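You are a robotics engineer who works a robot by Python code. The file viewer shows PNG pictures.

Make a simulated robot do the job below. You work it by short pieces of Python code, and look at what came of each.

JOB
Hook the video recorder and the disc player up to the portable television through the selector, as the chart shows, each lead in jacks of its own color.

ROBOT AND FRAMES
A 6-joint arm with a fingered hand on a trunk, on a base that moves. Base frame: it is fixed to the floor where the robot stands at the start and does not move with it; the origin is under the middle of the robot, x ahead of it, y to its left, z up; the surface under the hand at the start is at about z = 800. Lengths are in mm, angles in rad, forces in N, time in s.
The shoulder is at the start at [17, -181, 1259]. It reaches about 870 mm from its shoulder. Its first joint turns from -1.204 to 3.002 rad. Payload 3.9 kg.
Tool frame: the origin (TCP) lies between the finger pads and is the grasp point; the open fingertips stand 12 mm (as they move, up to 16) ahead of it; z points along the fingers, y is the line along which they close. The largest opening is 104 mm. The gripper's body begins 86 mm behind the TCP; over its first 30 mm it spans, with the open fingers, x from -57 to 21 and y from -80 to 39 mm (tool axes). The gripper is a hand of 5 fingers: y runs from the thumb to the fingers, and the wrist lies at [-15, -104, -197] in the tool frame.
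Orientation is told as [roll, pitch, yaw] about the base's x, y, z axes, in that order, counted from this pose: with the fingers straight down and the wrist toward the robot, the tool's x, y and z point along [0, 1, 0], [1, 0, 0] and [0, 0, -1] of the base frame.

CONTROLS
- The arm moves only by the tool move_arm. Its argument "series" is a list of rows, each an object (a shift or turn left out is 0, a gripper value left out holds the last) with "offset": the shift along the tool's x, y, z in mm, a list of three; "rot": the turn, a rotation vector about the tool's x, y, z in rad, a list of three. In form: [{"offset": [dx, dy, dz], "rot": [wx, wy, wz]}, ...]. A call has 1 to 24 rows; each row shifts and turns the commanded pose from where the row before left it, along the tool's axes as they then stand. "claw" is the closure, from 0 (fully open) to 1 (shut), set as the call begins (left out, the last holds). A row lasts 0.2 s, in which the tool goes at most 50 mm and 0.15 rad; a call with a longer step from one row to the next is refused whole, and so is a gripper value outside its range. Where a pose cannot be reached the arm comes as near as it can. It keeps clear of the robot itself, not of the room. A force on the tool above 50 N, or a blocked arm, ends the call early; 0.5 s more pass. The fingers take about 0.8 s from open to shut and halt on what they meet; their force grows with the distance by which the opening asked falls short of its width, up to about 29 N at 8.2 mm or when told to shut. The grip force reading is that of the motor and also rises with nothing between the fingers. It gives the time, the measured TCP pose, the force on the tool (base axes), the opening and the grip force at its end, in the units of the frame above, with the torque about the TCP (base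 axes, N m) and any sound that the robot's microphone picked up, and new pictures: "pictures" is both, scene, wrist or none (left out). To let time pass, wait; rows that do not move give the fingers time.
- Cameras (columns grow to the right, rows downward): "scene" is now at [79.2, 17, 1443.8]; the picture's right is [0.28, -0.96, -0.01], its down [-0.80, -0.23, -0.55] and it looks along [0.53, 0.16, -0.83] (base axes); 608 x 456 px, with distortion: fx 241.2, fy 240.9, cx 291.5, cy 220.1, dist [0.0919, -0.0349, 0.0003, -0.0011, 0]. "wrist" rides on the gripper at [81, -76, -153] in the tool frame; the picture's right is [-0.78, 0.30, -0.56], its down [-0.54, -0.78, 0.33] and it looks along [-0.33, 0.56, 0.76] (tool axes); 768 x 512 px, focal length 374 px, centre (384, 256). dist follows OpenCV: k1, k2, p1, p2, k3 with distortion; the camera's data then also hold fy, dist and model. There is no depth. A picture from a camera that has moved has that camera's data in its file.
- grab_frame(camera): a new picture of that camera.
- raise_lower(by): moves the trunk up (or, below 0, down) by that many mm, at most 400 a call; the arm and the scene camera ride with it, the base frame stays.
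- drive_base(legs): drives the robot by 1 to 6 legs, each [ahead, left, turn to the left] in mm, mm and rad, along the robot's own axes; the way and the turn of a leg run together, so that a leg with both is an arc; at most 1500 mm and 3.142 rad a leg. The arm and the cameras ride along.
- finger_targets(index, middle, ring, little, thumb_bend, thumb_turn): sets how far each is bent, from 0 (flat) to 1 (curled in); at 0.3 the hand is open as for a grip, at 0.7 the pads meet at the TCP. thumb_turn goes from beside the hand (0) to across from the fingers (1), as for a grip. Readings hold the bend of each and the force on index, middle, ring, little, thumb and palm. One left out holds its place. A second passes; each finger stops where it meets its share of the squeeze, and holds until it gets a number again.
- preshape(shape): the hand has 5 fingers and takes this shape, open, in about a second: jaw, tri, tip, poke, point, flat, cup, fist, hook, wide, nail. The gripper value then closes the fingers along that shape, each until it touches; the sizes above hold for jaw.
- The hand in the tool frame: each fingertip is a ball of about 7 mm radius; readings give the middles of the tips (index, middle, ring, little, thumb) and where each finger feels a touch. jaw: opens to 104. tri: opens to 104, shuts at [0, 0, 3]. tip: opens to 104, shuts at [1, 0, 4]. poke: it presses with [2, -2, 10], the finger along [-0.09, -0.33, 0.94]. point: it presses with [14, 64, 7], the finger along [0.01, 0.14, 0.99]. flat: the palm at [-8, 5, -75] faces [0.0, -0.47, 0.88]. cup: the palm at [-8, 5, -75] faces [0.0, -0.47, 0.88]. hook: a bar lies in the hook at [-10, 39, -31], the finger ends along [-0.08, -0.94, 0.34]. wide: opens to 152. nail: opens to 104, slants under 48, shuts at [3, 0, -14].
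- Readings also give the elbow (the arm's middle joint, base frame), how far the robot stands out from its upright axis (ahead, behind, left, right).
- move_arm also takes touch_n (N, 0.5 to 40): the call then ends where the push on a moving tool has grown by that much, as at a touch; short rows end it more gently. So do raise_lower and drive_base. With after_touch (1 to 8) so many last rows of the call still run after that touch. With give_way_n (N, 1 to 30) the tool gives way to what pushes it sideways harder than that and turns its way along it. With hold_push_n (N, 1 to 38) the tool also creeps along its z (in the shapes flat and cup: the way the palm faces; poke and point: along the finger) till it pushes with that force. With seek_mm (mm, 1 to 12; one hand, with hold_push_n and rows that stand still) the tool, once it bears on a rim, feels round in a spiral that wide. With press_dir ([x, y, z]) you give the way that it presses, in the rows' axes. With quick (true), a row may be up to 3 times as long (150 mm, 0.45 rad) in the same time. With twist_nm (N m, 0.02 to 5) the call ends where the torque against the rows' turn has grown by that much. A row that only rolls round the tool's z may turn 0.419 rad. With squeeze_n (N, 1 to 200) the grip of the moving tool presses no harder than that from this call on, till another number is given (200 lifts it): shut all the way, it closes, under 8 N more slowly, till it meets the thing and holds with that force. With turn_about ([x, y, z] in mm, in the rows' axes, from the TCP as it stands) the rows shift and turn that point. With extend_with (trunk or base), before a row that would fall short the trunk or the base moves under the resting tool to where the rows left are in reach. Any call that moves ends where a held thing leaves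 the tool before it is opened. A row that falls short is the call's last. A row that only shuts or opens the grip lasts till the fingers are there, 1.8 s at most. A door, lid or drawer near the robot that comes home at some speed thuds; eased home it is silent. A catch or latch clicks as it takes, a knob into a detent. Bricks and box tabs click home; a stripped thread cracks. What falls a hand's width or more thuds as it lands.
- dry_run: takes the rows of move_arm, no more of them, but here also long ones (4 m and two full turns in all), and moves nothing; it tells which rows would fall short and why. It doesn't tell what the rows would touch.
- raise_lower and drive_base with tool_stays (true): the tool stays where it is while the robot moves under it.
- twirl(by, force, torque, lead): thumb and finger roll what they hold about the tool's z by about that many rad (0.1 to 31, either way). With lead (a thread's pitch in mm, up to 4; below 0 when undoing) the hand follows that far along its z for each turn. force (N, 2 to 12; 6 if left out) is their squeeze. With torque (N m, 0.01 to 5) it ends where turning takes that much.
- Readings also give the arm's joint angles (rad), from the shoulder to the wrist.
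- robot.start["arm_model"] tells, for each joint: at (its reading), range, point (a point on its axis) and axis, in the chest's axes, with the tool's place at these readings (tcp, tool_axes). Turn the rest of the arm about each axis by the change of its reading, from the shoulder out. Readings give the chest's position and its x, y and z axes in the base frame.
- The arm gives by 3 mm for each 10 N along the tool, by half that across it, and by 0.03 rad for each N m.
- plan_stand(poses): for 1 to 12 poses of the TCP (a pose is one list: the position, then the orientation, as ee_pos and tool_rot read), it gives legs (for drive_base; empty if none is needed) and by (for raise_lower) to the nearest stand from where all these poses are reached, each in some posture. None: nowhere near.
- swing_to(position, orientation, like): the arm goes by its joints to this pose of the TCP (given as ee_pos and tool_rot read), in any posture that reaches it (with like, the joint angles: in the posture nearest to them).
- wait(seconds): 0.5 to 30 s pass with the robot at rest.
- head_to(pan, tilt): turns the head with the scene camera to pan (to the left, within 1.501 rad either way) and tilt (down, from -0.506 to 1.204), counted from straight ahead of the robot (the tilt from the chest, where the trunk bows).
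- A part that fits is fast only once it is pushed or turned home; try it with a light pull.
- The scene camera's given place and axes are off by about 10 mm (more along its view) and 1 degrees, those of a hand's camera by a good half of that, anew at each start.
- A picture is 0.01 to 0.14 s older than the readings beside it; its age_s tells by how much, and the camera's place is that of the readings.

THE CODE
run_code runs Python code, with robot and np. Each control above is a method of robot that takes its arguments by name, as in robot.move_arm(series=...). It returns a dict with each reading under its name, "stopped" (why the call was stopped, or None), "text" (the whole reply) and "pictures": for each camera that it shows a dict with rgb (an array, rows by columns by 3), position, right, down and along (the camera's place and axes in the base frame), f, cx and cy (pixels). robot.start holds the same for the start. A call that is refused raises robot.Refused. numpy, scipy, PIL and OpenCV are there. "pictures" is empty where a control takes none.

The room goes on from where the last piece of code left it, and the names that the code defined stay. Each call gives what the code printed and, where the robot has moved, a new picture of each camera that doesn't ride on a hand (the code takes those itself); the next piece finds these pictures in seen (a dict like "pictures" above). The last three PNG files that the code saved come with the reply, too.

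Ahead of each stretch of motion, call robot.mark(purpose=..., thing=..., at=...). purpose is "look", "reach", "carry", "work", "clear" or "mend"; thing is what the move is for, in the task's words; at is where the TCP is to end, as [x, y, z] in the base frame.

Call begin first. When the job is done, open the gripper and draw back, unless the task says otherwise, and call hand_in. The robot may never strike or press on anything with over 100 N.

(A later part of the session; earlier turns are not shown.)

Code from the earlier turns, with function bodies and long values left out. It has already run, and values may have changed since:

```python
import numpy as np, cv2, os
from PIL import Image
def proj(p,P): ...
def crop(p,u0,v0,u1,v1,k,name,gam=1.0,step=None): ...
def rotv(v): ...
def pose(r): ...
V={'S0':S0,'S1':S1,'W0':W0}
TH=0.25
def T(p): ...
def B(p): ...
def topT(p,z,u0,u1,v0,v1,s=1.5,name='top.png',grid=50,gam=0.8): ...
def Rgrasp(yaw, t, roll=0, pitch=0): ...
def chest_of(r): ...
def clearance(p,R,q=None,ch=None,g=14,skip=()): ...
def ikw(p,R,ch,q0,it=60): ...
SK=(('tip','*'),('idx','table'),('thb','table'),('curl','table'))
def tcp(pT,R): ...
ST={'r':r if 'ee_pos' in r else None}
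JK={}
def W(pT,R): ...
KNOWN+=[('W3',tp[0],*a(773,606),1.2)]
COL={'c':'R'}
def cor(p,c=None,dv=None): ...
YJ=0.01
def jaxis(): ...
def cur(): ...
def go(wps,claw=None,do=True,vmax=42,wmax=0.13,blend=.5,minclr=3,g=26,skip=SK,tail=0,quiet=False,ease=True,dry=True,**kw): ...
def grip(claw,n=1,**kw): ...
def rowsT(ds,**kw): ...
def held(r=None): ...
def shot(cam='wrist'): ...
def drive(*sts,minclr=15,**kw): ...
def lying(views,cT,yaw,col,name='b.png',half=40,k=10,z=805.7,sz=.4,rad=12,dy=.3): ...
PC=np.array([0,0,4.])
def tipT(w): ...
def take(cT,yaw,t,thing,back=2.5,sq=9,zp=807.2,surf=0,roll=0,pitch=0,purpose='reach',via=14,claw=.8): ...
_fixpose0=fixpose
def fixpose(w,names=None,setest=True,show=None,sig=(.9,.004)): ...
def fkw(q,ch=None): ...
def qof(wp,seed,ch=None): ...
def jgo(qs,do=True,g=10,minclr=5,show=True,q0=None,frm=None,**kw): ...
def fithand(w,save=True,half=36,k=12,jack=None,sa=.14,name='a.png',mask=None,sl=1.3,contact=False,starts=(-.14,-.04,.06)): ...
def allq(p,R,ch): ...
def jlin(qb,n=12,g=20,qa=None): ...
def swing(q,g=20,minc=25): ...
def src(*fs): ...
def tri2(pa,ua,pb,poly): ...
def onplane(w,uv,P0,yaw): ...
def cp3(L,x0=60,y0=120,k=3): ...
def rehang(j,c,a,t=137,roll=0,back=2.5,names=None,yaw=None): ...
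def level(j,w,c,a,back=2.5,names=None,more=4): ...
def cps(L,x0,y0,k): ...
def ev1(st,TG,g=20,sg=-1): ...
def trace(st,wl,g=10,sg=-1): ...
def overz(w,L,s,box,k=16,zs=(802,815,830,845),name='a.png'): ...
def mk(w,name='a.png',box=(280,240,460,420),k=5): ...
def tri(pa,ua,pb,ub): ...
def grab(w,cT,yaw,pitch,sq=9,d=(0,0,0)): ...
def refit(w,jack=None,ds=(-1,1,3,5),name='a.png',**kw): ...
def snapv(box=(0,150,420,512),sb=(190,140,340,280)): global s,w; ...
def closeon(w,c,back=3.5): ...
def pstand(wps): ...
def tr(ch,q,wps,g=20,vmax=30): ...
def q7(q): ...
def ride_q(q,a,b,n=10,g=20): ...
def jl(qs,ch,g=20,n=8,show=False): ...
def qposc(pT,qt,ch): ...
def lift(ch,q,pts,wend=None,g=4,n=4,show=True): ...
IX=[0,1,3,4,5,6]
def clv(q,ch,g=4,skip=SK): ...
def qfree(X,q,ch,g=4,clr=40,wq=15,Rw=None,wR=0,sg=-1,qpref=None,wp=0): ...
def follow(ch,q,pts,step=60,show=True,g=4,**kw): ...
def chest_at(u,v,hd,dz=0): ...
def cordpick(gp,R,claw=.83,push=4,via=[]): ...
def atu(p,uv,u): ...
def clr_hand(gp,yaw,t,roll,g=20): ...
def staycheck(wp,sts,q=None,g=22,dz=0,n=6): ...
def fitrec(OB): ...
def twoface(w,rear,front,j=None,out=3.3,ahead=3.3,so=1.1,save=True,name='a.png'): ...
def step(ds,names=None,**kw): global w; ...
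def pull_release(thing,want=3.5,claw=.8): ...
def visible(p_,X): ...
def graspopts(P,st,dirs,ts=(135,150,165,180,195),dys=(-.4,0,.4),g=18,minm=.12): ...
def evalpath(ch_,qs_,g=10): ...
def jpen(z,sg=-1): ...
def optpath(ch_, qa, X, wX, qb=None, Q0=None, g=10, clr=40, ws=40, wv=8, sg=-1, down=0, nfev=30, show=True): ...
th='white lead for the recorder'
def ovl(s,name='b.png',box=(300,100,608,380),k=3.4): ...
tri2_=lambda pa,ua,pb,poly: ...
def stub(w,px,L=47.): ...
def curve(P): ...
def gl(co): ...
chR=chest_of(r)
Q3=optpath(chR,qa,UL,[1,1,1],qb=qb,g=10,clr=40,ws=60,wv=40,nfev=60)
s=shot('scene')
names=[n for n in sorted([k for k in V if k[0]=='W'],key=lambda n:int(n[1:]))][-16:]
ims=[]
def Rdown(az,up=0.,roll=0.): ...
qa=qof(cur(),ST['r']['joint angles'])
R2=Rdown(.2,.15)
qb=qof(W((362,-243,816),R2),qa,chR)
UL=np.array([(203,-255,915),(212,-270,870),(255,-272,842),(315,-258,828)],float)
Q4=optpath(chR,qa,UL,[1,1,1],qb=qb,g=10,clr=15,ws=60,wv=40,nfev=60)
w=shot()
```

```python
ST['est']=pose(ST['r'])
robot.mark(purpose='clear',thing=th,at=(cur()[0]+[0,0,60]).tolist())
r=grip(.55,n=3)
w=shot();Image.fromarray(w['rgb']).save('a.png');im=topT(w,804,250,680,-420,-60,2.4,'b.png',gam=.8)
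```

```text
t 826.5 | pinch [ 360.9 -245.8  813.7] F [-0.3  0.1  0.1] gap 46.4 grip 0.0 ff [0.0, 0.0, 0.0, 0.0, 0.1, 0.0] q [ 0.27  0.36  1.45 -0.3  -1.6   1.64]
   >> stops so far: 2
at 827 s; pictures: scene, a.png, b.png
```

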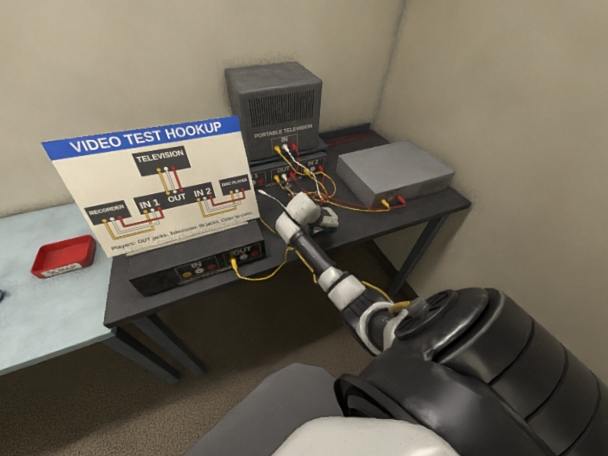

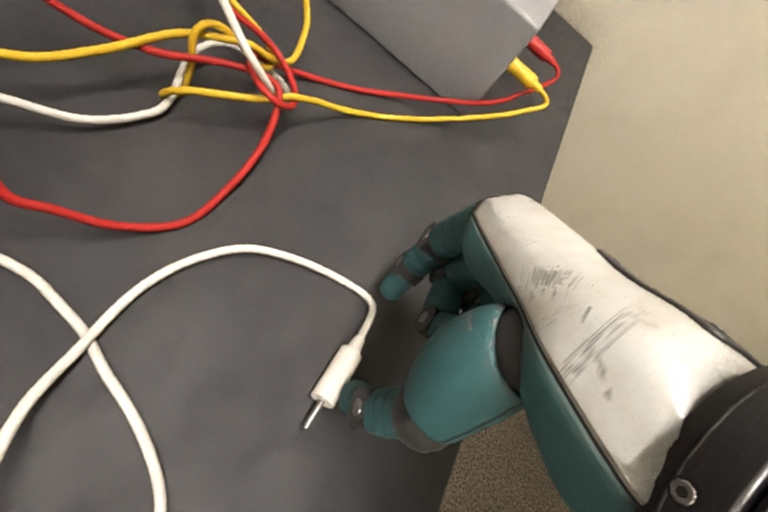

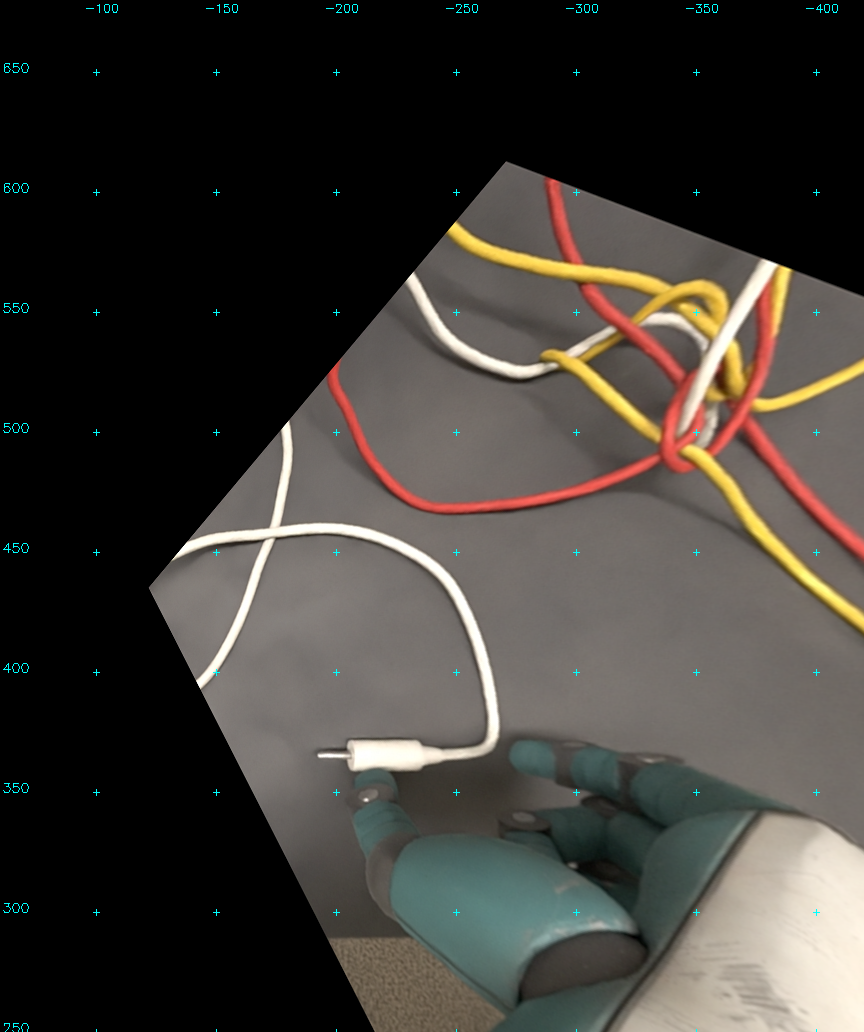

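```python
ST['est']=pose(ST['r']);p,R=cur();ft=np.array(ST['r']['fingertips']);print('tips',T(p+ft@R.T).round(1)[[0,4]],ft[[0,4]])
COL['c']='W'
cB,yB=lying([w],(365,-220),1.55,'W')
chR=chest_of(ST['r'])
for yw in(1.3,1.57,1.9,2.3):
  for t_ in(42,50,60):
    wp=W((365,-222,807),Rgrasp(yw,t_));print('pick',yw,t_,[(q_[IX].round(2),clearance(*wp,q_,chR,18,(('tip','*'),))[:2]) for q_ in allq(*wp,chR) if q_[5]<0])
for t_ in(42,50):
  for ro in(0,15):
    wp=W(JK['rW']-[15,0,0],Rgrasp(YJ,t_,ro));print('ins',t_,ro,[(q_[IX].round(2),clearance(*wp,q_,chR,14,SK)[:2]) for q_ in allq(*wp,chR)])
```

```text
tips [[ 366.7 -275.2  813.5]
 [ 354.8 -215.2  815.4]] [[ -0.1  30.    4.2]
 [  0.2 -31.2   2.4]]
lying [ 365.9 -218.8  806.2] yaw 1.581 pitch -0.045 n [47]
pick 1.3 42 [(array([-0.17,  0.88,  1.54,  1.2 , -0.45,  0.6 ]), [(6.0, 'curl', 'table'), (153.0, 'palm', 'disc')])]
pick 1.3 50 [(array([-0.15,  0.92,  1.45,  1.66, -0.4 ,  0.27]), [(-3.0, 'curl', 'table'), (150.0, 'palm', 'disc')])]
pick 1.3 60 [(array([-0.08,  0.92,  1.25,  2.23, -0.52, -0.21]), [(-14.0, 'curl', 'table'), (148.0, 'palm', 'disc')])]
pick 1.57 42 [(array([ 0.02,  0.91,  1.31,  1.7 , -0.73, -0.05]), [(6.0, 'curl', 'table'), (128.0, 'wrist', 'disc')])]
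pick 1.57 50 [(array([ 0.09,  0.89,  1.14,  1.93, -0.83, -0.23]), [(-3.0, 'curl', 'table'), (113.0, 'wrist', 'disc')])]
pick 1.57 60 [(array([ 0.23,  0.85,  0.86,  2.11, -1.01, -0.41]), [(-14.0, 'curl', 'table'), (101.0, 'wrist', 'disc')])]
pick 1.9 42 [(array([ 0.4 ,  0.81,  0.86,  1.69, -1.22, -0.5 ]), [(6.0, 'curl', 'table'), (84.0, 'wrist', 'disc')])]
pick 1.9 50 []
pick 1.9 60 []
pick 2.3 42 []
pick 2.3 50 []
pick 2.3 60 []
ins 42 0 [(array([ 0.11, -0.41,  1.48, -1.31, -1.26,  2.31]), [(5.0, 'thb', 'p_rY'), (17.0, 'idx', 'rec')]), (array([ 0.08, -0.28,  1.89,  2.05,  1.4 , -1.19]), [(5.0, 'thb', 'p_rY'), (17.0, 'idx', 'rec')])]
ins 42 15 [(array([ 0.09, -0.39,  1.65, -1.01, -1.27,  2.24]), [(10.0, 'thb', 'p_rY'), (17.0, 'idx', 'rec')]), (array([ 0.07, -0.11,  1.97,  2.44,  1.51, -1.09]), [(10.0, 'thb', 'p_rY'), (17.0, 'idx', 'rec')])]
ins 50 0 [(array([ 0.05, -0.4 ,  1.47, -1.41, -1.15,  2.49]), [(3.0, 'thb', 'p_rY'), (19.0, 'idx', 'rec')]), (array([ 0.01, -0.31,  1.89,  1.97,  1.25, -1.05]), [(3.0, 'thb', 'p_rY'), (19.0, 'idx', 'rec')])]
ins 50 15 [(array([ 0.03, -0.4 ,  1.62, -1.13, -1.13,  2.42]), [(9.0, 'thb', 'p_rY'), (19.0, 'idx', 'rec')]), (array([ 0.  , -0.17,  1.98,  2.33,  1.35, -0.98]), [(9.0, 'thb', 'p_rY'), (19.0, 'idx', 'rec')])]
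at 827 s; pictures: b.png
```

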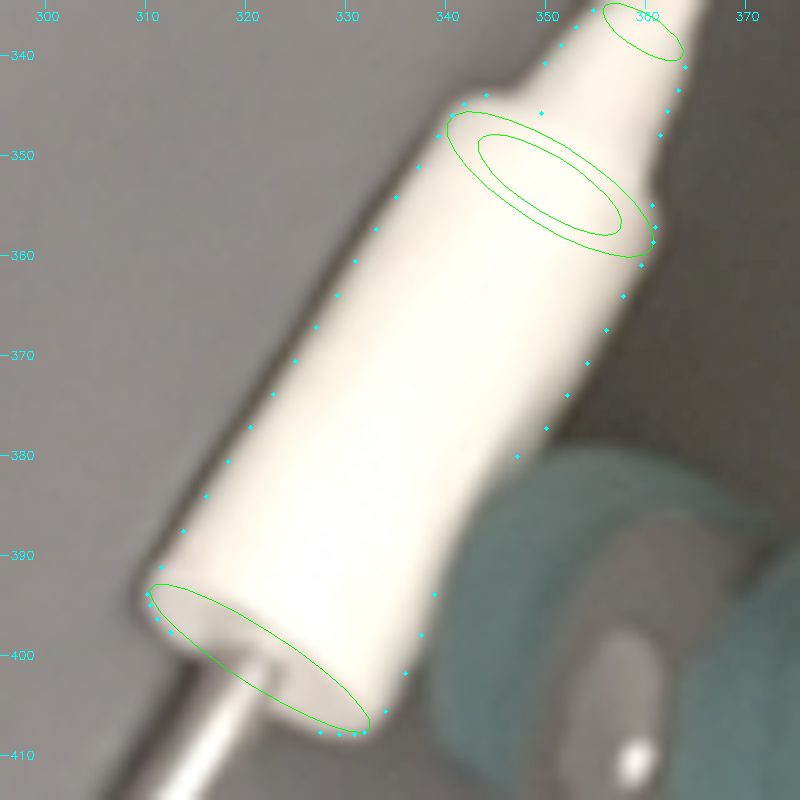

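```python
def best(wp,c_,g=14,seed=None):
    o=[]
    for sd in ([seed] if seed is not None else [])+[[0,.3,1.8,-.5,-1.2,2.],[0,.5,1.6,.5,-.8,.8]]:
        q_,e=ikw(*wp,c_,q7(sd),it=120)
        if e<1: return q_
for ro in(15,30,45):
  wp=W(JK['rW']-[15,0,0],Rgrasp(YJ,43,ro));print('roll',ro,clearance(*wp,None,None,14,SK)[:3],'cam',(T(wp[0]+wp[1]@[81,-76,-153])-JK['rW']).round(0))
  for st_ in[(-215,75,.31),(-215,150,.31),(-230,220,.31),(-230,220,.55),(-200,150,.7),(-160,120,.9),(-230,300,.31),(-200,230,.8)]:
    c_=chest_at(*st_);q_=best(wp,c_);print('   ',st_,None if q_ is None else (q_[IX].round(2),clearance(*wp,q_,c_,14,(('tip','*'),('thb','*'),('idx','*')))[0]))
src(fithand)
```

```text
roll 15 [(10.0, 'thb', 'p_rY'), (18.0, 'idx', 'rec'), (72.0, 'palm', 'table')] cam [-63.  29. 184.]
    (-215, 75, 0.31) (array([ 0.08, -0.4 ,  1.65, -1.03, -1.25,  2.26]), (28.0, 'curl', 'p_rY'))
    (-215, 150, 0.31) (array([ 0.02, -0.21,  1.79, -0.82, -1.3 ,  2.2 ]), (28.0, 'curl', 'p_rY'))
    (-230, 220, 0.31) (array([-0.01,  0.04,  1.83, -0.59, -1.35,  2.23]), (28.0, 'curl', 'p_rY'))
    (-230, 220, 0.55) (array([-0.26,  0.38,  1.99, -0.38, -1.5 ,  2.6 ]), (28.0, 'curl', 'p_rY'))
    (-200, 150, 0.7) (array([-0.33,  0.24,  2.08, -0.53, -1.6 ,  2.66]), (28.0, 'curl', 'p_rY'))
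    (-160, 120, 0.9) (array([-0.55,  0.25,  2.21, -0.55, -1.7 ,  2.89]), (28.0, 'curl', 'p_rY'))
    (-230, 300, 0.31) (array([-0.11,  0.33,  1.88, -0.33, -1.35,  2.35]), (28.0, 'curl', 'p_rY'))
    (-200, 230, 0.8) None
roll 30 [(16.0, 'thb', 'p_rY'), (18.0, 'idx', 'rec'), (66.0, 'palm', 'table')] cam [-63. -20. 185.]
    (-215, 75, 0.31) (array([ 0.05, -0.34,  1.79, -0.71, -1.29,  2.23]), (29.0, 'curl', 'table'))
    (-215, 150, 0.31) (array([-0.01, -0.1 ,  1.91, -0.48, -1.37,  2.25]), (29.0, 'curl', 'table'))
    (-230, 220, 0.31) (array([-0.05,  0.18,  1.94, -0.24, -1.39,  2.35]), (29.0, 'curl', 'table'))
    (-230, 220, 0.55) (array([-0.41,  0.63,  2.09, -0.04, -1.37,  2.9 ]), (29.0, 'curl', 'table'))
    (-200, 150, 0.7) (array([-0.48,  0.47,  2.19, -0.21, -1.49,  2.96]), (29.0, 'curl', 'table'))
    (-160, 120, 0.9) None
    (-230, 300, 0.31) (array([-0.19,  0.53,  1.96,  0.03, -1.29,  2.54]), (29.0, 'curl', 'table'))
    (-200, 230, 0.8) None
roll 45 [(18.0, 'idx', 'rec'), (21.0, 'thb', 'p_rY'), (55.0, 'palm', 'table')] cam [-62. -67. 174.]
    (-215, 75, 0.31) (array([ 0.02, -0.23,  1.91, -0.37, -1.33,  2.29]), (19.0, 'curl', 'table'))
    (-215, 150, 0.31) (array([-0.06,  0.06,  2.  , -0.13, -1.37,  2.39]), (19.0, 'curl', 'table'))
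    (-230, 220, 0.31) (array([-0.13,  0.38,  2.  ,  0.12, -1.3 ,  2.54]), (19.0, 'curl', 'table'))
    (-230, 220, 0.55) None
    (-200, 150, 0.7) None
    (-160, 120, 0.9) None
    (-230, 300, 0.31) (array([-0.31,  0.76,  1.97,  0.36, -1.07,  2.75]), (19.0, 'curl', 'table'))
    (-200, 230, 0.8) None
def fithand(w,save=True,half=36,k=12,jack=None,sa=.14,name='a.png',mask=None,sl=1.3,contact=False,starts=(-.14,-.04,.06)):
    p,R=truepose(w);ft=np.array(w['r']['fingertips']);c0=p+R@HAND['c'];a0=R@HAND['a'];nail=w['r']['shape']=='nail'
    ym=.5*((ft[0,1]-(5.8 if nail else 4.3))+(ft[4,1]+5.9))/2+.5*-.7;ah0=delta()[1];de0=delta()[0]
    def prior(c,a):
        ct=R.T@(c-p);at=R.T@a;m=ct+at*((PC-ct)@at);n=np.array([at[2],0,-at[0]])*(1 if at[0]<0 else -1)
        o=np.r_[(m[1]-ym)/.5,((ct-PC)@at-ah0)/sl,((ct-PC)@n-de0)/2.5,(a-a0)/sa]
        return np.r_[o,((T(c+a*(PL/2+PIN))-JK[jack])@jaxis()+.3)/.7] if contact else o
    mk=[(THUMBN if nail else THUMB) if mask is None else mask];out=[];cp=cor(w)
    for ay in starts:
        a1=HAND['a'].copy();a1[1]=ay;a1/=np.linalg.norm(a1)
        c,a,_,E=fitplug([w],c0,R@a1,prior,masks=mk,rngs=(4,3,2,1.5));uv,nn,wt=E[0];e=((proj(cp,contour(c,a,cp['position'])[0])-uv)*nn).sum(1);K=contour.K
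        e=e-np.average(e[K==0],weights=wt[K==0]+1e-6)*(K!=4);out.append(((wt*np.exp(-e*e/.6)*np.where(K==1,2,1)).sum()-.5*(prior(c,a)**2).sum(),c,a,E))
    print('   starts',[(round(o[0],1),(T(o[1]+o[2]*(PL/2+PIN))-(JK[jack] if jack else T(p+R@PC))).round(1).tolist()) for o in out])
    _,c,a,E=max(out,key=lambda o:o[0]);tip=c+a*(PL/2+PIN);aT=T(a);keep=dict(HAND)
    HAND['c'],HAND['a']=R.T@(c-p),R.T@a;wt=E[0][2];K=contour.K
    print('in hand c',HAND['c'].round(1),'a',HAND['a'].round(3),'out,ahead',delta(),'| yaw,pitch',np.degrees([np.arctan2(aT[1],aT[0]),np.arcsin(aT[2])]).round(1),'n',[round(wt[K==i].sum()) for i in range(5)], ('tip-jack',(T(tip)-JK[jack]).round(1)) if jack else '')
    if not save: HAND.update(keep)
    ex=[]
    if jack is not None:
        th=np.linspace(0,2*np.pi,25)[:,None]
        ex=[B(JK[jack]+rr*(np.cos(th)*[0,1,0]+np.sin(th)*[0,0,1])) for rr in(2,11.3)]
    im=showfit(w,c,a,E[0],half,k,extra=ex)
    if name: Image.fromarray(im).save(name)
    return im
at 827 s; pictures: none, as the robot has not moved
```

```python
p1,R1=cur();az0=np.arctan2(T(R1[:,0])[1],T(R1[:,0])[0])
print(np.abs(Rdown(1.58,np.radians(42))-Rgrasp(1.58,42)).max())
thb0=np.array([354.8,-215.2,815.4]);thb1=np.array([350.,-221.6,811.])
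TB=np.array([.2,-18.2,3.5])
def piv(k):
    R_=Rdown(az0+(1.6-az0)*k,.15+(np.radians(42)-.15)*k,-.34*min(1,k/.12)*(1 if k<.6 else 1-.75*(k-.6)/.4))
    return B(thb0+(thb1-thb0)*k)-R_@TB,R_
wps=[piv(k) for k in np.r_[.04,.12,np.linspace(.2,1,9)]]
for p,R in wps[::2]: print(T(p+R@[1,18,4.5]).round(0),T(p+R@TB).round(0),clearance(p,R,None,None,24,(('tip','*'),))[0])
ps=go(wps,do=False,vmax=14,wmax=.13,g=22)
```

```text
1.1102230246251565e-16
[ 365. -250.  818.] [ 355. -215.  815.] (24.0, 'thb', 'table')
[ 371. -247.  826.] [ 354. -216.  815.] (21.0, 'thb', 'table')
[ 377. -242.  825.] [ 353. -218.  814.] (20.0, 'thb', 'table')
[ 382. -235.  824.] [ 352. -219.  813.] (18.0, 'thb', 'table')
[ 386. -228.  819.] [ 351. -220.  812.] (17.0, 'thb', 'table')
[ 386. -219.  814.] [ 350. -222.  811.] (10.0, 'curl', 'table')
rows 17 ik err 0.0 jump 0.55 q end [ 0.01  0.92  0.    1.3   1.81 -0.7  -0.19] [(29.0, 'palm', 'table', 16), (48.0, 'hub', 'rec', 1), (50.0, 'cam', 'chart', 2), (128.0, 'wrist', 'disc', 16)]
every row is in reach
at 827 s; pictures: scene
```

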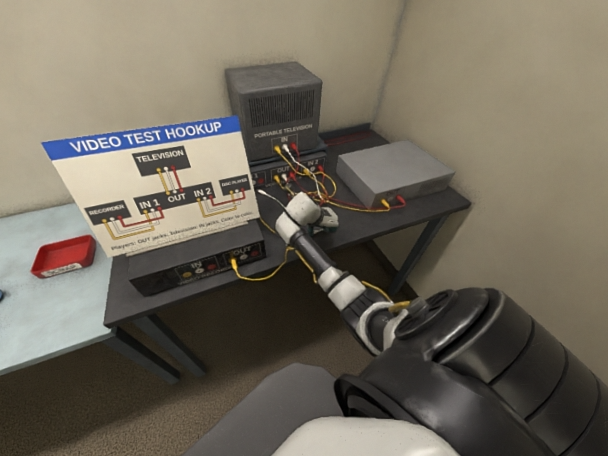

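```python
def piv(k):
    R_=Rdown(az0+(1.6-az0)*k,.15+(np.radians(42)-.15)*k,-.21*min(1,k/.15)*(1 if k<.7 else 1-.6*(k-.7)/.3))
    return B(thb0+(thb1-thb0)*k)-R_@TB,R_
wps=[piv(k) for k in np.r_[.07,.15,np.linspace(.25,1,8)]]
robot.mark(purpose='reach',thing='white plug for the recorder',at=tcp([366,-221.6,807],Rgrasp(1.58,42)).tolist())
r=go(wps,claw=.78,vmax=14,wmax=.1,g=22)
ST['est']=pose(r)
w=shot();Image.fromarray(w['rgb']).save('a.png')
cB,yB=lying([w],(363,-219),1.65,'W',dy=.5)
```

```text
rows 19 ik err 0.0 jump 0.4 q end [ 0.01  0.92  0.    1.3   1.81 -0.7  -0.19] [(29.0, 'palm', 'table', 18), (53.0, 'hub', 'rec', 0), (62.0, 'cam', 'chart', 2), (128.0, 'wrist', 'disc', 18)]
t 830.7 | pinch [ 367.8 -220.   812.9] F [ 0.3 -0.2  0.7] gap 22.6 grip 0.0 ff [0.0, 0.0, 0.0, 0.0, 0.0, 0.1] q [-0.01  0.93  1.34  1.8  -0.67 -0.17]
   >> stops so far: 2
lying [ 363.2 -222.   805.9] yaw 1.666 pitch -0.026 n [40]
at 831 s; pictures: scene, a.png, b.png
```

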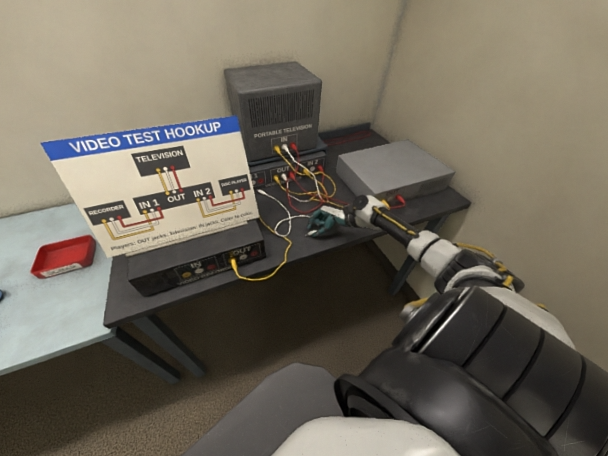

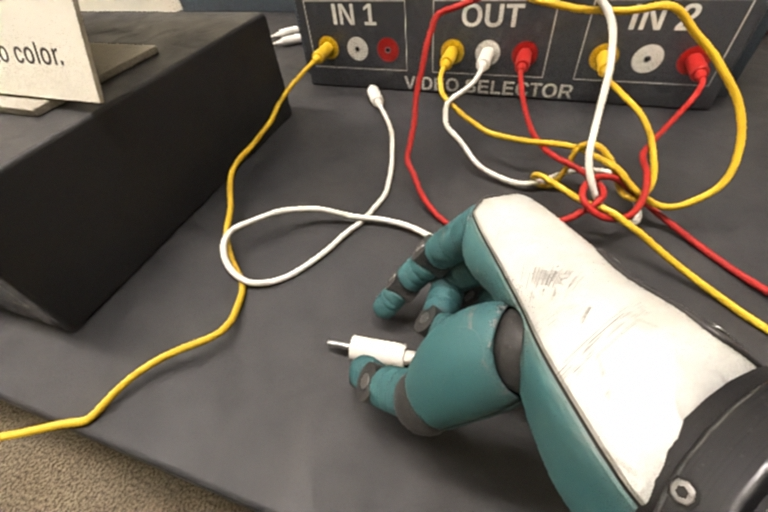

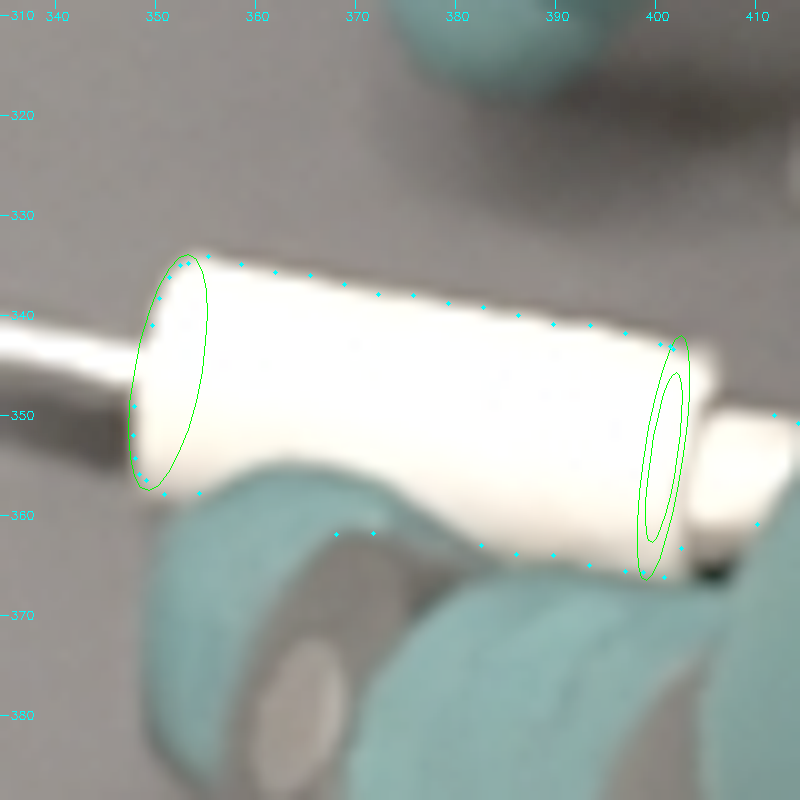

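```python
th='white plug for the recorder'
cB=cB+np.array([0.3,-.5,0])
r=take(cB,yB-.02,42.5,th,back=2.8,zp=807.3,via=10,claw=.78)
w=shot();crop(w,290,280,450,400,7,'a.png',1.0,step=10)
```

```text
t 831.6 | pinch [ 364.2 -225.7  808.7] F [0.3 0.5 2.3] gap 23.1 grip 0.1 ff [1.4, 0.0, 0.0, 0.0, 1.3, 0.0] q [ 0.08  0.91  1.25  1.75 -0.84 -0.15]
   >> touch: [[-5.1, 18.1, 10.6], -, -, -, [-5.5, -19.6, 11.2]]
   >> stops so far: 2
t 832.8 | pinch [ 364.7 -226.   808.6] F [ 0.3 -1.4  3.8] gap 7.6 grip 8.3 ff [4.2, 0.0, 0.1, 0.0, 7.7, 0.1] q [ 0.08  0.91  1.24  1.75 -0.84 -0.15]
   >> touch: [[-0.4, 4.6, 5.0], -, -, -, [-1.8, -11.4, 7.9]]
   >> stops so far: 2
hand [-0.3 -0.6  8.5] [ 0.74 -0.    0.68] (3.5, 2.8)
at 833 s; pictures: scene, a.png
```

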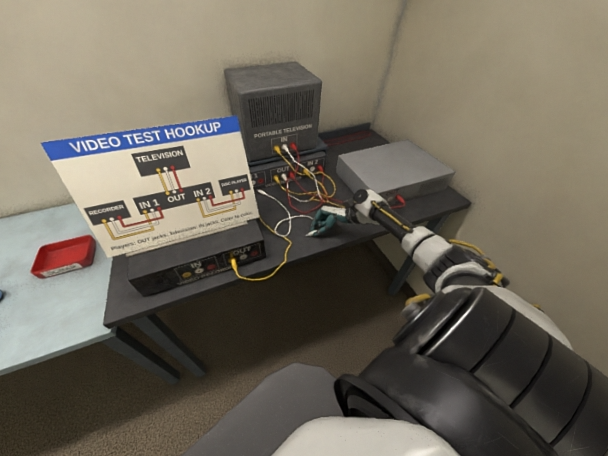

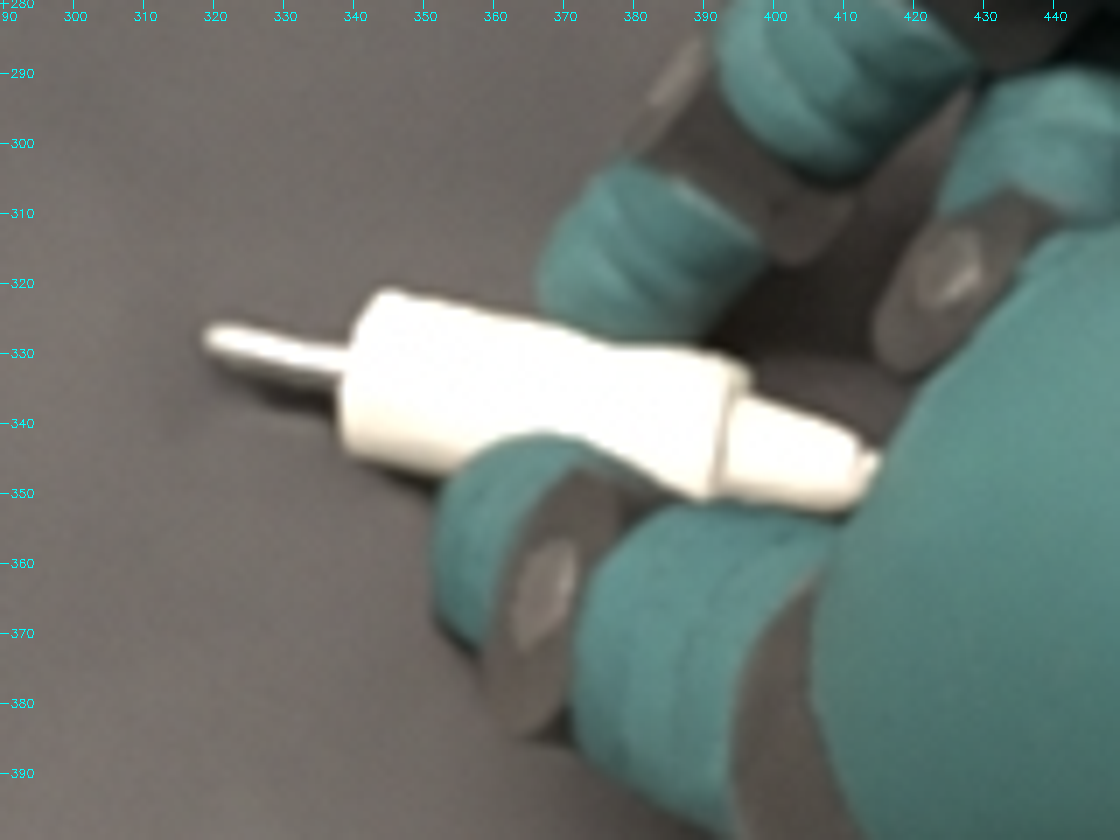

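```python
RA=Rgrasp(YJ,43,20)
robot.mark(purpose='carry',thing=th,at=tcp(JK['rW']-[36,0,0],RA).tolist())
r=rowsT([[0,0,2],[0,0,3],[0,0,5],[0,0,6],[0,0,6]])
w=shot();COL.update(c='W',ring=False);fithand(w,name='a.png');print(r['fingertips'],held())
```

```text
t 834.6 | pinch [ 365.7 -224.9  830.8] F [-1.  -0.8 -0.6] gap 6.6 grip 4.1 ff [3.3, 0.1, 0.1, 0.0, 2.9, 0.0] q [ 0.04  0.96  1.33  1.76 -0.81 -0.08]
   >> touch: [[-0.1, 5.5, 5.0], -, -, -, [-0.7, -5.5, 5.0]]
   >> stops so far: 2
   starts [(np.float64(25.4), [-5.1, 28.8, -6.2]), (np.float64(24.5), [-5.0, 28.7, -6.2]), (np.float64(24.2), [-5.0, 28.7, -6.2])]
in hand c [-1.1 -1.3 10.8] a [ 0.724 -0.065  0.687] out,ahead (5.7, 3.9) | yaw,pitch [97.9 -0.9] n [18, 6, 10, 2, 0] 
[[1.1, 9.3, 3.7], [-7.2, -3.4, -55.2], [-24.6, -4.4, -62.9], [-36.8, -6.3, -68.8], [0.1, -11.9, 3.2]] True
at 835 s; pictures: scene, a.png
```

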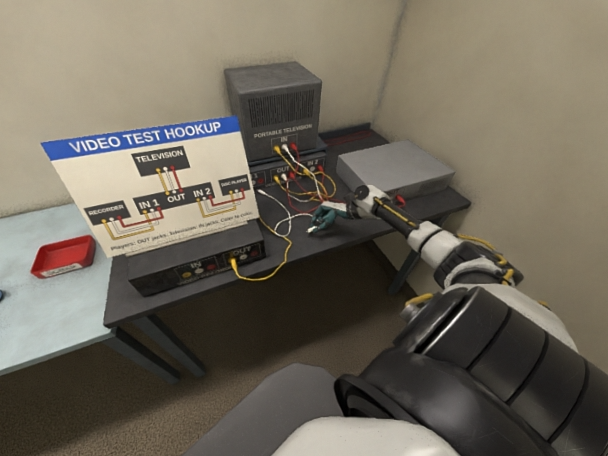

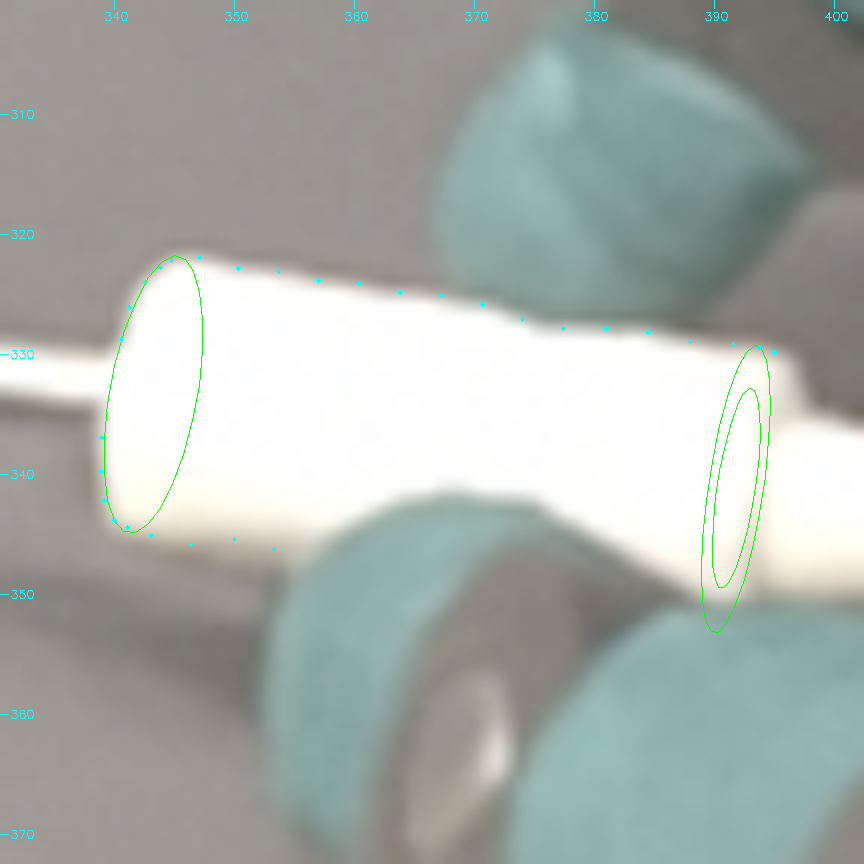

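```python
RA=Rgrasp(YJ,43.5,20)
stA=(-232,272,.31);x_,y_,h_=ST['r']['robot x, y, heading'];b0=T([x_,y_,0]);dv=np.r_[stA[0]-b0[0],stA[1]-b0[1],0]
Pend=np.array([266,24,876.])-dv;print(Pend)
wps=[W([345,-212,858],Rgrasp(1.3,43,5)),W([305,-195,874],Rgrasp(.65,43,14)),W(Pend,RA)]
ps=go(wps,do=False,vmax=15,wmax=.085,g=14)
for p,R in ps[::3]: print(T(p+R@PC).round(0),qof((p,R),ST['r']['joint angles'])[IX].round(2))
```

```text
[ 280.906 -175.021  876.   ]
rows 22 ik err 0.0 jump 0.31 q end [-0.21  0.33  0.    2.12 -0.29 -1.48  2.37] [(46.0, 'palm', 'table', 0), (125.0, 'thb', 'rec', 21), (130.0, 'wrist', 'disc', 0), (161.0, 'wrist', 'p_dY', 0)]
every row is in reach
[ 362. -224.  833.] [-0.    0.98  1.36  1.76 -0.76 -0.02]
[ 349. -215.  850.] [-0.27  1.09  1.67  1.39 -0.45  0.65]
[ 335. -208.  862.] [-0.45  1.09  1.82  0.65 -0.38  1.55]
[ 320. -201.  868.] [-0.54  1.08  1.92  0.23 -0.54  2.13]
[ 307. -195.  872.] [-0.51  0.97  2.04  0.11 -0.82  2.32]
[ 296. -188.  875.] [-0.4   0.73  2.12  0.01 -1.12  2.33]
[ 287. -180.  875.] [-0.28  0.48  2.13 -0.16 -1.35  2.34]
[ 281. -175.  876.] [-0.21  0.33  2.12 -0.29 -1.48  2.37]
at 835 s; pictures: scene
```

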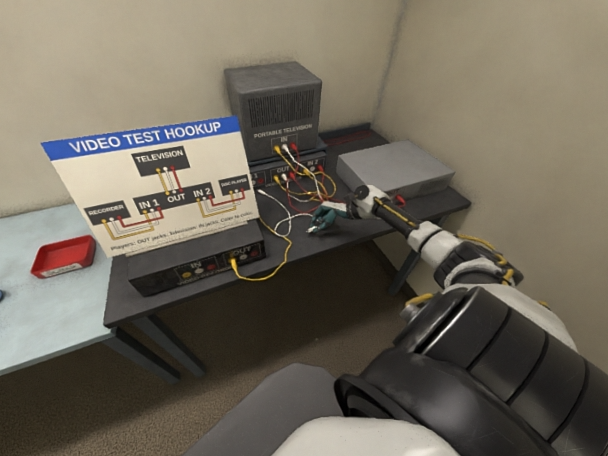

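```python
wps=[W([345,-212,858],Rgrasp(1.3,43,-5)),W([308,-195,874],Rgrasp(.68,43,2)),W(Pend,RA)]
r=go(wps,vmax=15,wmax=.085,g=14)
w=shot();Image.fromarray(w['rgb']).save('b.png');print(held())
if held(): fithand(w,name='a.png')
```

```text
rows 22 ik err 0.0 jump 0.45 q end [-0.21  0.33  0.    2.12 -0.29 -1.48  2.37] [(47.0, 'palm', 'table', 0), (125.0, 'thb', 'rec', 20), (132.0, 'wrist', 'disc', 0), (162.0, 'wrist', 'p_dY', 0)]
t 840.1 | pinch [ 282.2 -174.4  875.3] F [-0.1 -0.3  0.4] gap 7.4 grip 3.9 ff [2.9, 0.1, 0.1, 0.0, 3.0, 0.0] q [-0.2   0.31  2.12 -0.3  -1.49  2.35]
   >> touch: [[-1.7, 4.7, 6.4], -, -, -, [0.0, -5.6, 4.4]]
   >> stops so far: 2
True
   starts [(np.float64(25.2), [31.0, 2.7, -2.3]), (np.float64(24.0), [31.0, 2.5, -2.2]), (np.float64(23.4), [30.8, 2.6, -1.9])]
in hand c [ 2.1 -0.8 10. ] a [ 0.723 -0.024  0.69 ] out,ahead (2.9, 5.7) | yaw,pitch [1.9 0.3] n [17, 4, 10, 4, 0]
at 840 s; pictures: scene, b.png, a.png
```

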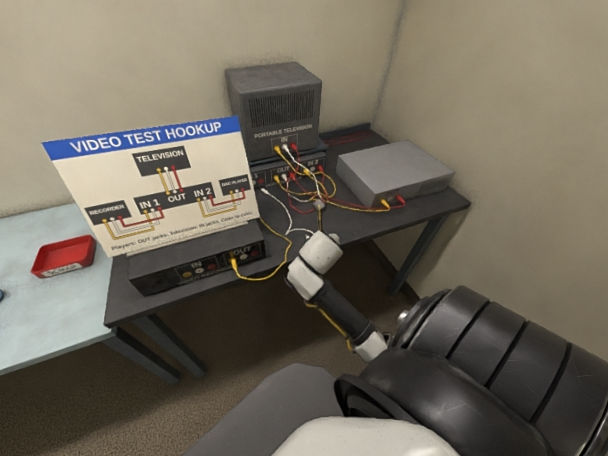

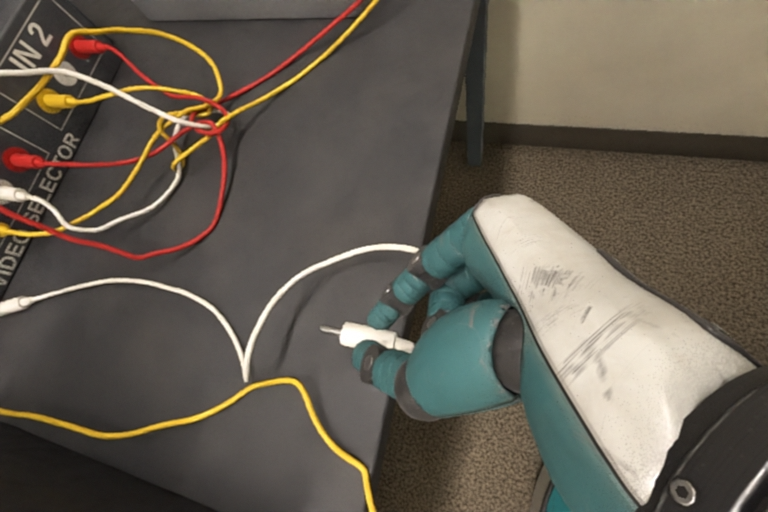

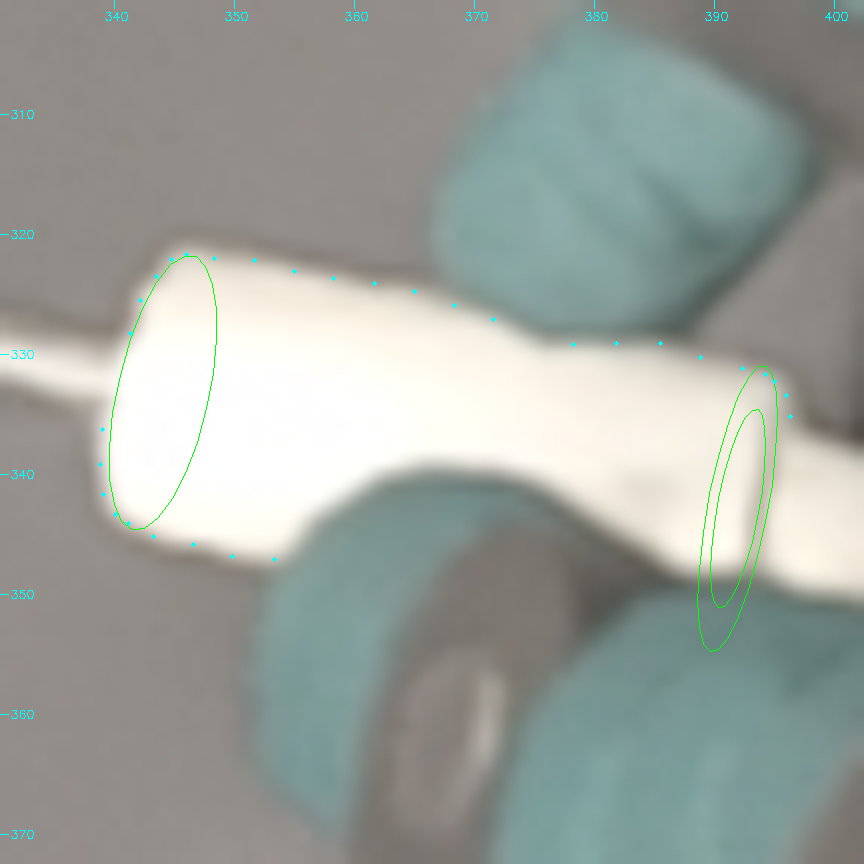

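```python
r=drive(stA,minclr=10);ST['est']=pose(r)
w=shot();Image.fromarray(w['rgb']).save('b.png');print(held());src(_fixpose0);print(KNOWN if len(str(KNOWN))<600 else list(KNOWN))
```

```text
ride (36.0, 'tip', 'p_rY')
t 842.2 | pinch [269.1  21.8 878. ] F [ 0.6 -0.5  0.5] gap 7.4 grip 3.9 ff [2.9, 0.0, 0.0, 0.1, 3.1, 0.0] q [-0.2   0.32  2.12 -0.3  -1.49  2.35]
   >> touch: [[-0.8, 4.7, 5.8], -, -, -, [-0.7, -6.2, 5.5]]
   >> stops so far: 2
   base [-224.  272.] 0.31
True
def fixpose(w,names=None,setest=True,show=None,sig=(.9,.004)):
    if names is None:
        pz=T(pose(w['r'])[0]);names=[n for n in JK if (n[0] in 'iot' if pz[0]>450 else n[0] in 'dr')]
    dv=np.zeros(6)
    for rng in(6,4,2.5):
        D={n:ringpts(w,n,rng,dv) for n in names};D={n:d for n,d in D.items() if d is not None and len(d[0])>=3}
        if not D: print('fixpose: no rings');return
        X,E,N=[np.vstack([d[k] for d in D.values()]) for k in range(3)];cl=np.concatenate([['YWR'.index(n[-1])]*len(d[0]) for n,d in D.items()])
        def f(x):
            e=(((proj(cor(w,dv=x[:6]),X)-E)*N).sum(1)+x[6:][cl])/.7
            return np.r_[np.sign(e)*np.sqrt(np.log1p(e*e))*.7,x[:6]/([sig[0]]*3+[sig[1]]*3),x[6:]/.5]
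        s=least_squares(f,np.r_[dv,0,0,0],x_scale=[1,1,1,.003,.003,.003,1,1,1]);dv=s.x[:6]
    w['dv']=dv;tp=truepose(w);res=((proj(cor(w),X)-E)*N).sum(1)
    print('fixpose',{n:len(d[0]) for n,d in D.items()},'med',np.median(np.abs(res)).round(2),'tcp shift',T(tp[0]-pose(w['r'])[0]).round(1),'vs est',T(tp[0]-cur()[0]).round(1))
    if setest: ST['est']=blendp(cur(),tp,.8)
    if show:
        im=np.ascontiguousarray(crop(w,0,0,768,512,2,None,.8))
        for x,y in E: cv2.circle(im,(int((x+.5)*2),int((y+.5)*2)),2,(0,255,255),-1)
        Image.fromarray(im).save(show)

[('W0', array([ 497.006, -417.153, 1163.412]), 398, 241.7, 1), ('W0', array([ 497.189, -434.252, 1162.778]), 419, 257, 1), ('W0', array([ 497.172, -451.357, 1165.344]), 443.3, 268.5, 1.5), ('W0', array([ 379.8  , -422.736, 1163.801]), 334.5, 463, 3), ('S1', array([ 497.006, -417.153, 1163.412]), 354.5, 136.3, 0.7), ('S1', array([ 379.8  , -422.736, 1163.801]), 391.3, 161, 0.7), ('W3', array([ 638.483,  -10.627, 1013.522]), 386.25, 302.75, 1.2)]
at 842 s; pictures: scene, b.png
```

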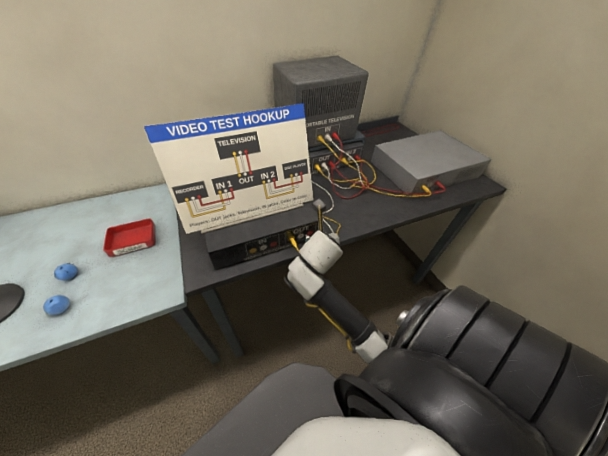

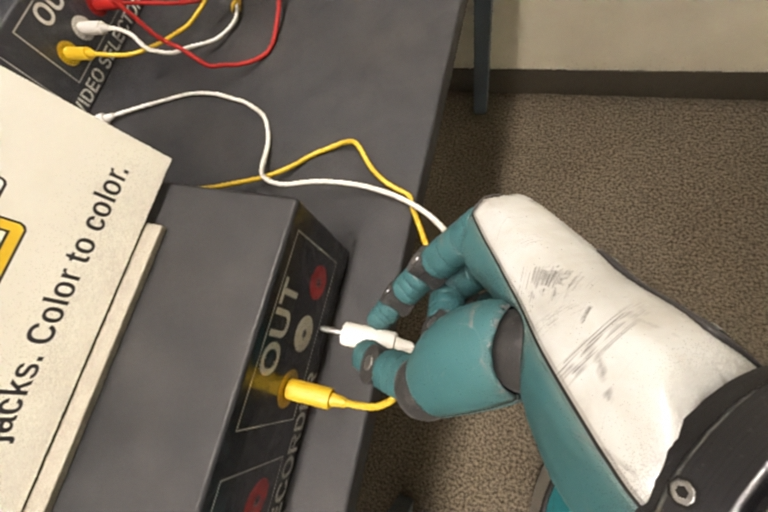

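```python
j='rW';w1=w
fixpose(w,names=['rW','rR','rY'],sig=(2.5,.006),setest=False)
im=fithand(w,jack=j,name=None,half=50,k=9)
def rings(w,box,k,name,js=('rW','rR','rY'),extra=[]):
    im=crop(w,*box,k,None,.8,step=10);cp=cor(w);th_=np.linspace(0,2*np.pi,40)[:,None]
    for n in js:
        for rr in(2,11.3):
            uv=proj(cp,B(JK[n]+rr*(np.cos(th_)*[0,1,0]+np.sin(th_)*[0,0,1])));cv2.polylines(im,[((uv-box[:2]+.5)*k).astype(np.int32)],True,(0,255,0),1)
    for P_ in extra:
        uv=proj(cp,B(P_))[0];cv2.drawMarker(im,tuple(((uv-box[:2]+.5)*k).astype(int).tolist()),(255,0,0),cv2.MARKER_CROSS,14,1)
    Image.fromarray(im).save(name)
rings(w,(265,255,410,420),7,'a.png',extra=[tipT(w)])
```

```text
fixpose {'rW': 28, 'rR': 28, 'rY': 16} med 0.52 tcp shift [ 0.6 -2.  -0.8] vs est [ 0.6 -2.  -0.8]
   starts [(np.float64(26.5), [-26.3, -4.0, 31.9]), (np.float64(27.0), [-26.3, -4.0, 31.9]), (np.float64(26.5), [-26.3, -4.0, 31.9])]
in hand c [ 0.3 -0.7  9.3] a [ 0.695 -0.006  0.719] out,ahead (3.5, 4.0) | yaw,pitch [ 1.6 -2.2] n [17, 4, 10, 4, 0] ('tip-jack', array([-26.3,  -4. ,  31.9]))
at 842 s; pictures: a.png
```

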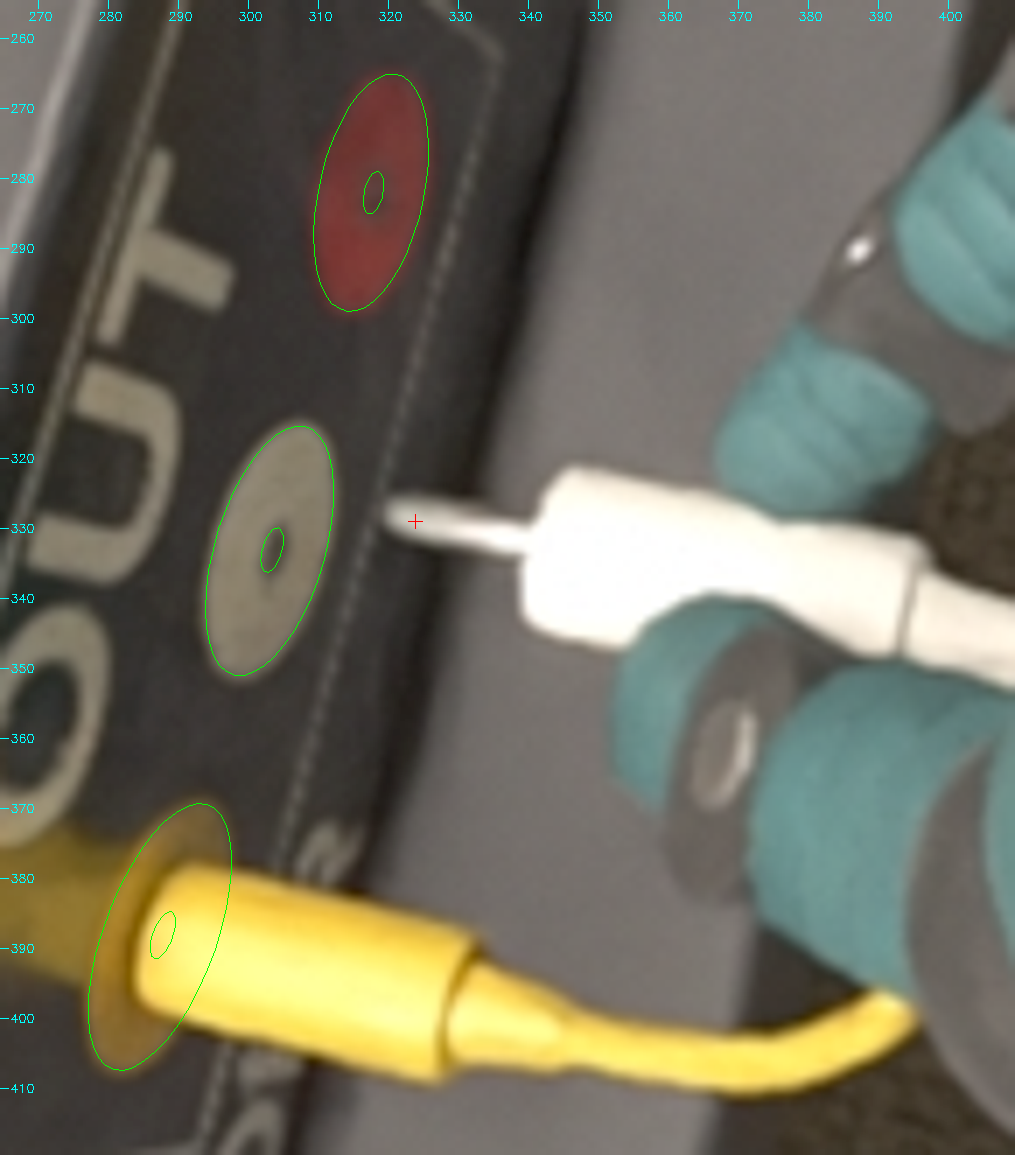

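```python
d=JK[j]-tipT(w)-7*jaxis();print(d)
p1,R1=cur()
r=go([(p1+B(d*[.45,.8,.8]),R1),(p1+B(d),R1)],vmax=9,g=14,tail=1,quiet=True,minclr=0)
w=shot();w2=w;fixpose(w,names=['rW','rR','rY'],sig=(2.5,.006),setest=False)
im=fithand(w,jack=j,name=None,half=50,k=9);print(held())
rings(w,(280,270,410,410),8,'a.png',extra=[tipT(w)])
```

```text
[ 19.268   3.933 -31.945]
t 843.7 | pinch [287.9  23.7 843.7] F [0.  0.  0.5] gap 7.5 grip 3.8 ff [2.8, 0.1, 0.0, 0.0, 2.9, 0.0] q [-0.16  0.27  1.98 -0.33 -1.38  2.36]
   >> touch: [[-1.5, 5.0, 6.1], -, -, -, [-0.2, -6.4, 5.2]]
   >> stops so far: 2
fixpose {'rW': 26, 'rR': 28, 'rY': 16} med 0.49 tcp shift [ 0.9 -1.6 -0.8] vs est [ 0.7 -2.9 -2.3]
   starts [(np.float64(27.3), [-6.8, -2.2, 0.1]), (np.float64(27.3), [-6.8, -2.1, 0.1]), (np.float64(27.8), [-6.8, -2.2, -0.1])]
in hand c [ 1.  -0.8  8.9] a [ 0.74  -0.018  0.672] out,ahead (3.0, 4.1) | yaw,pitch [1.1 1.4] n [17, 4, 10, 4, 0] ('tip-jack', array([-6.8, -2.2, -0.1]))
True
at 844 s; pictures: scene, a.png
```

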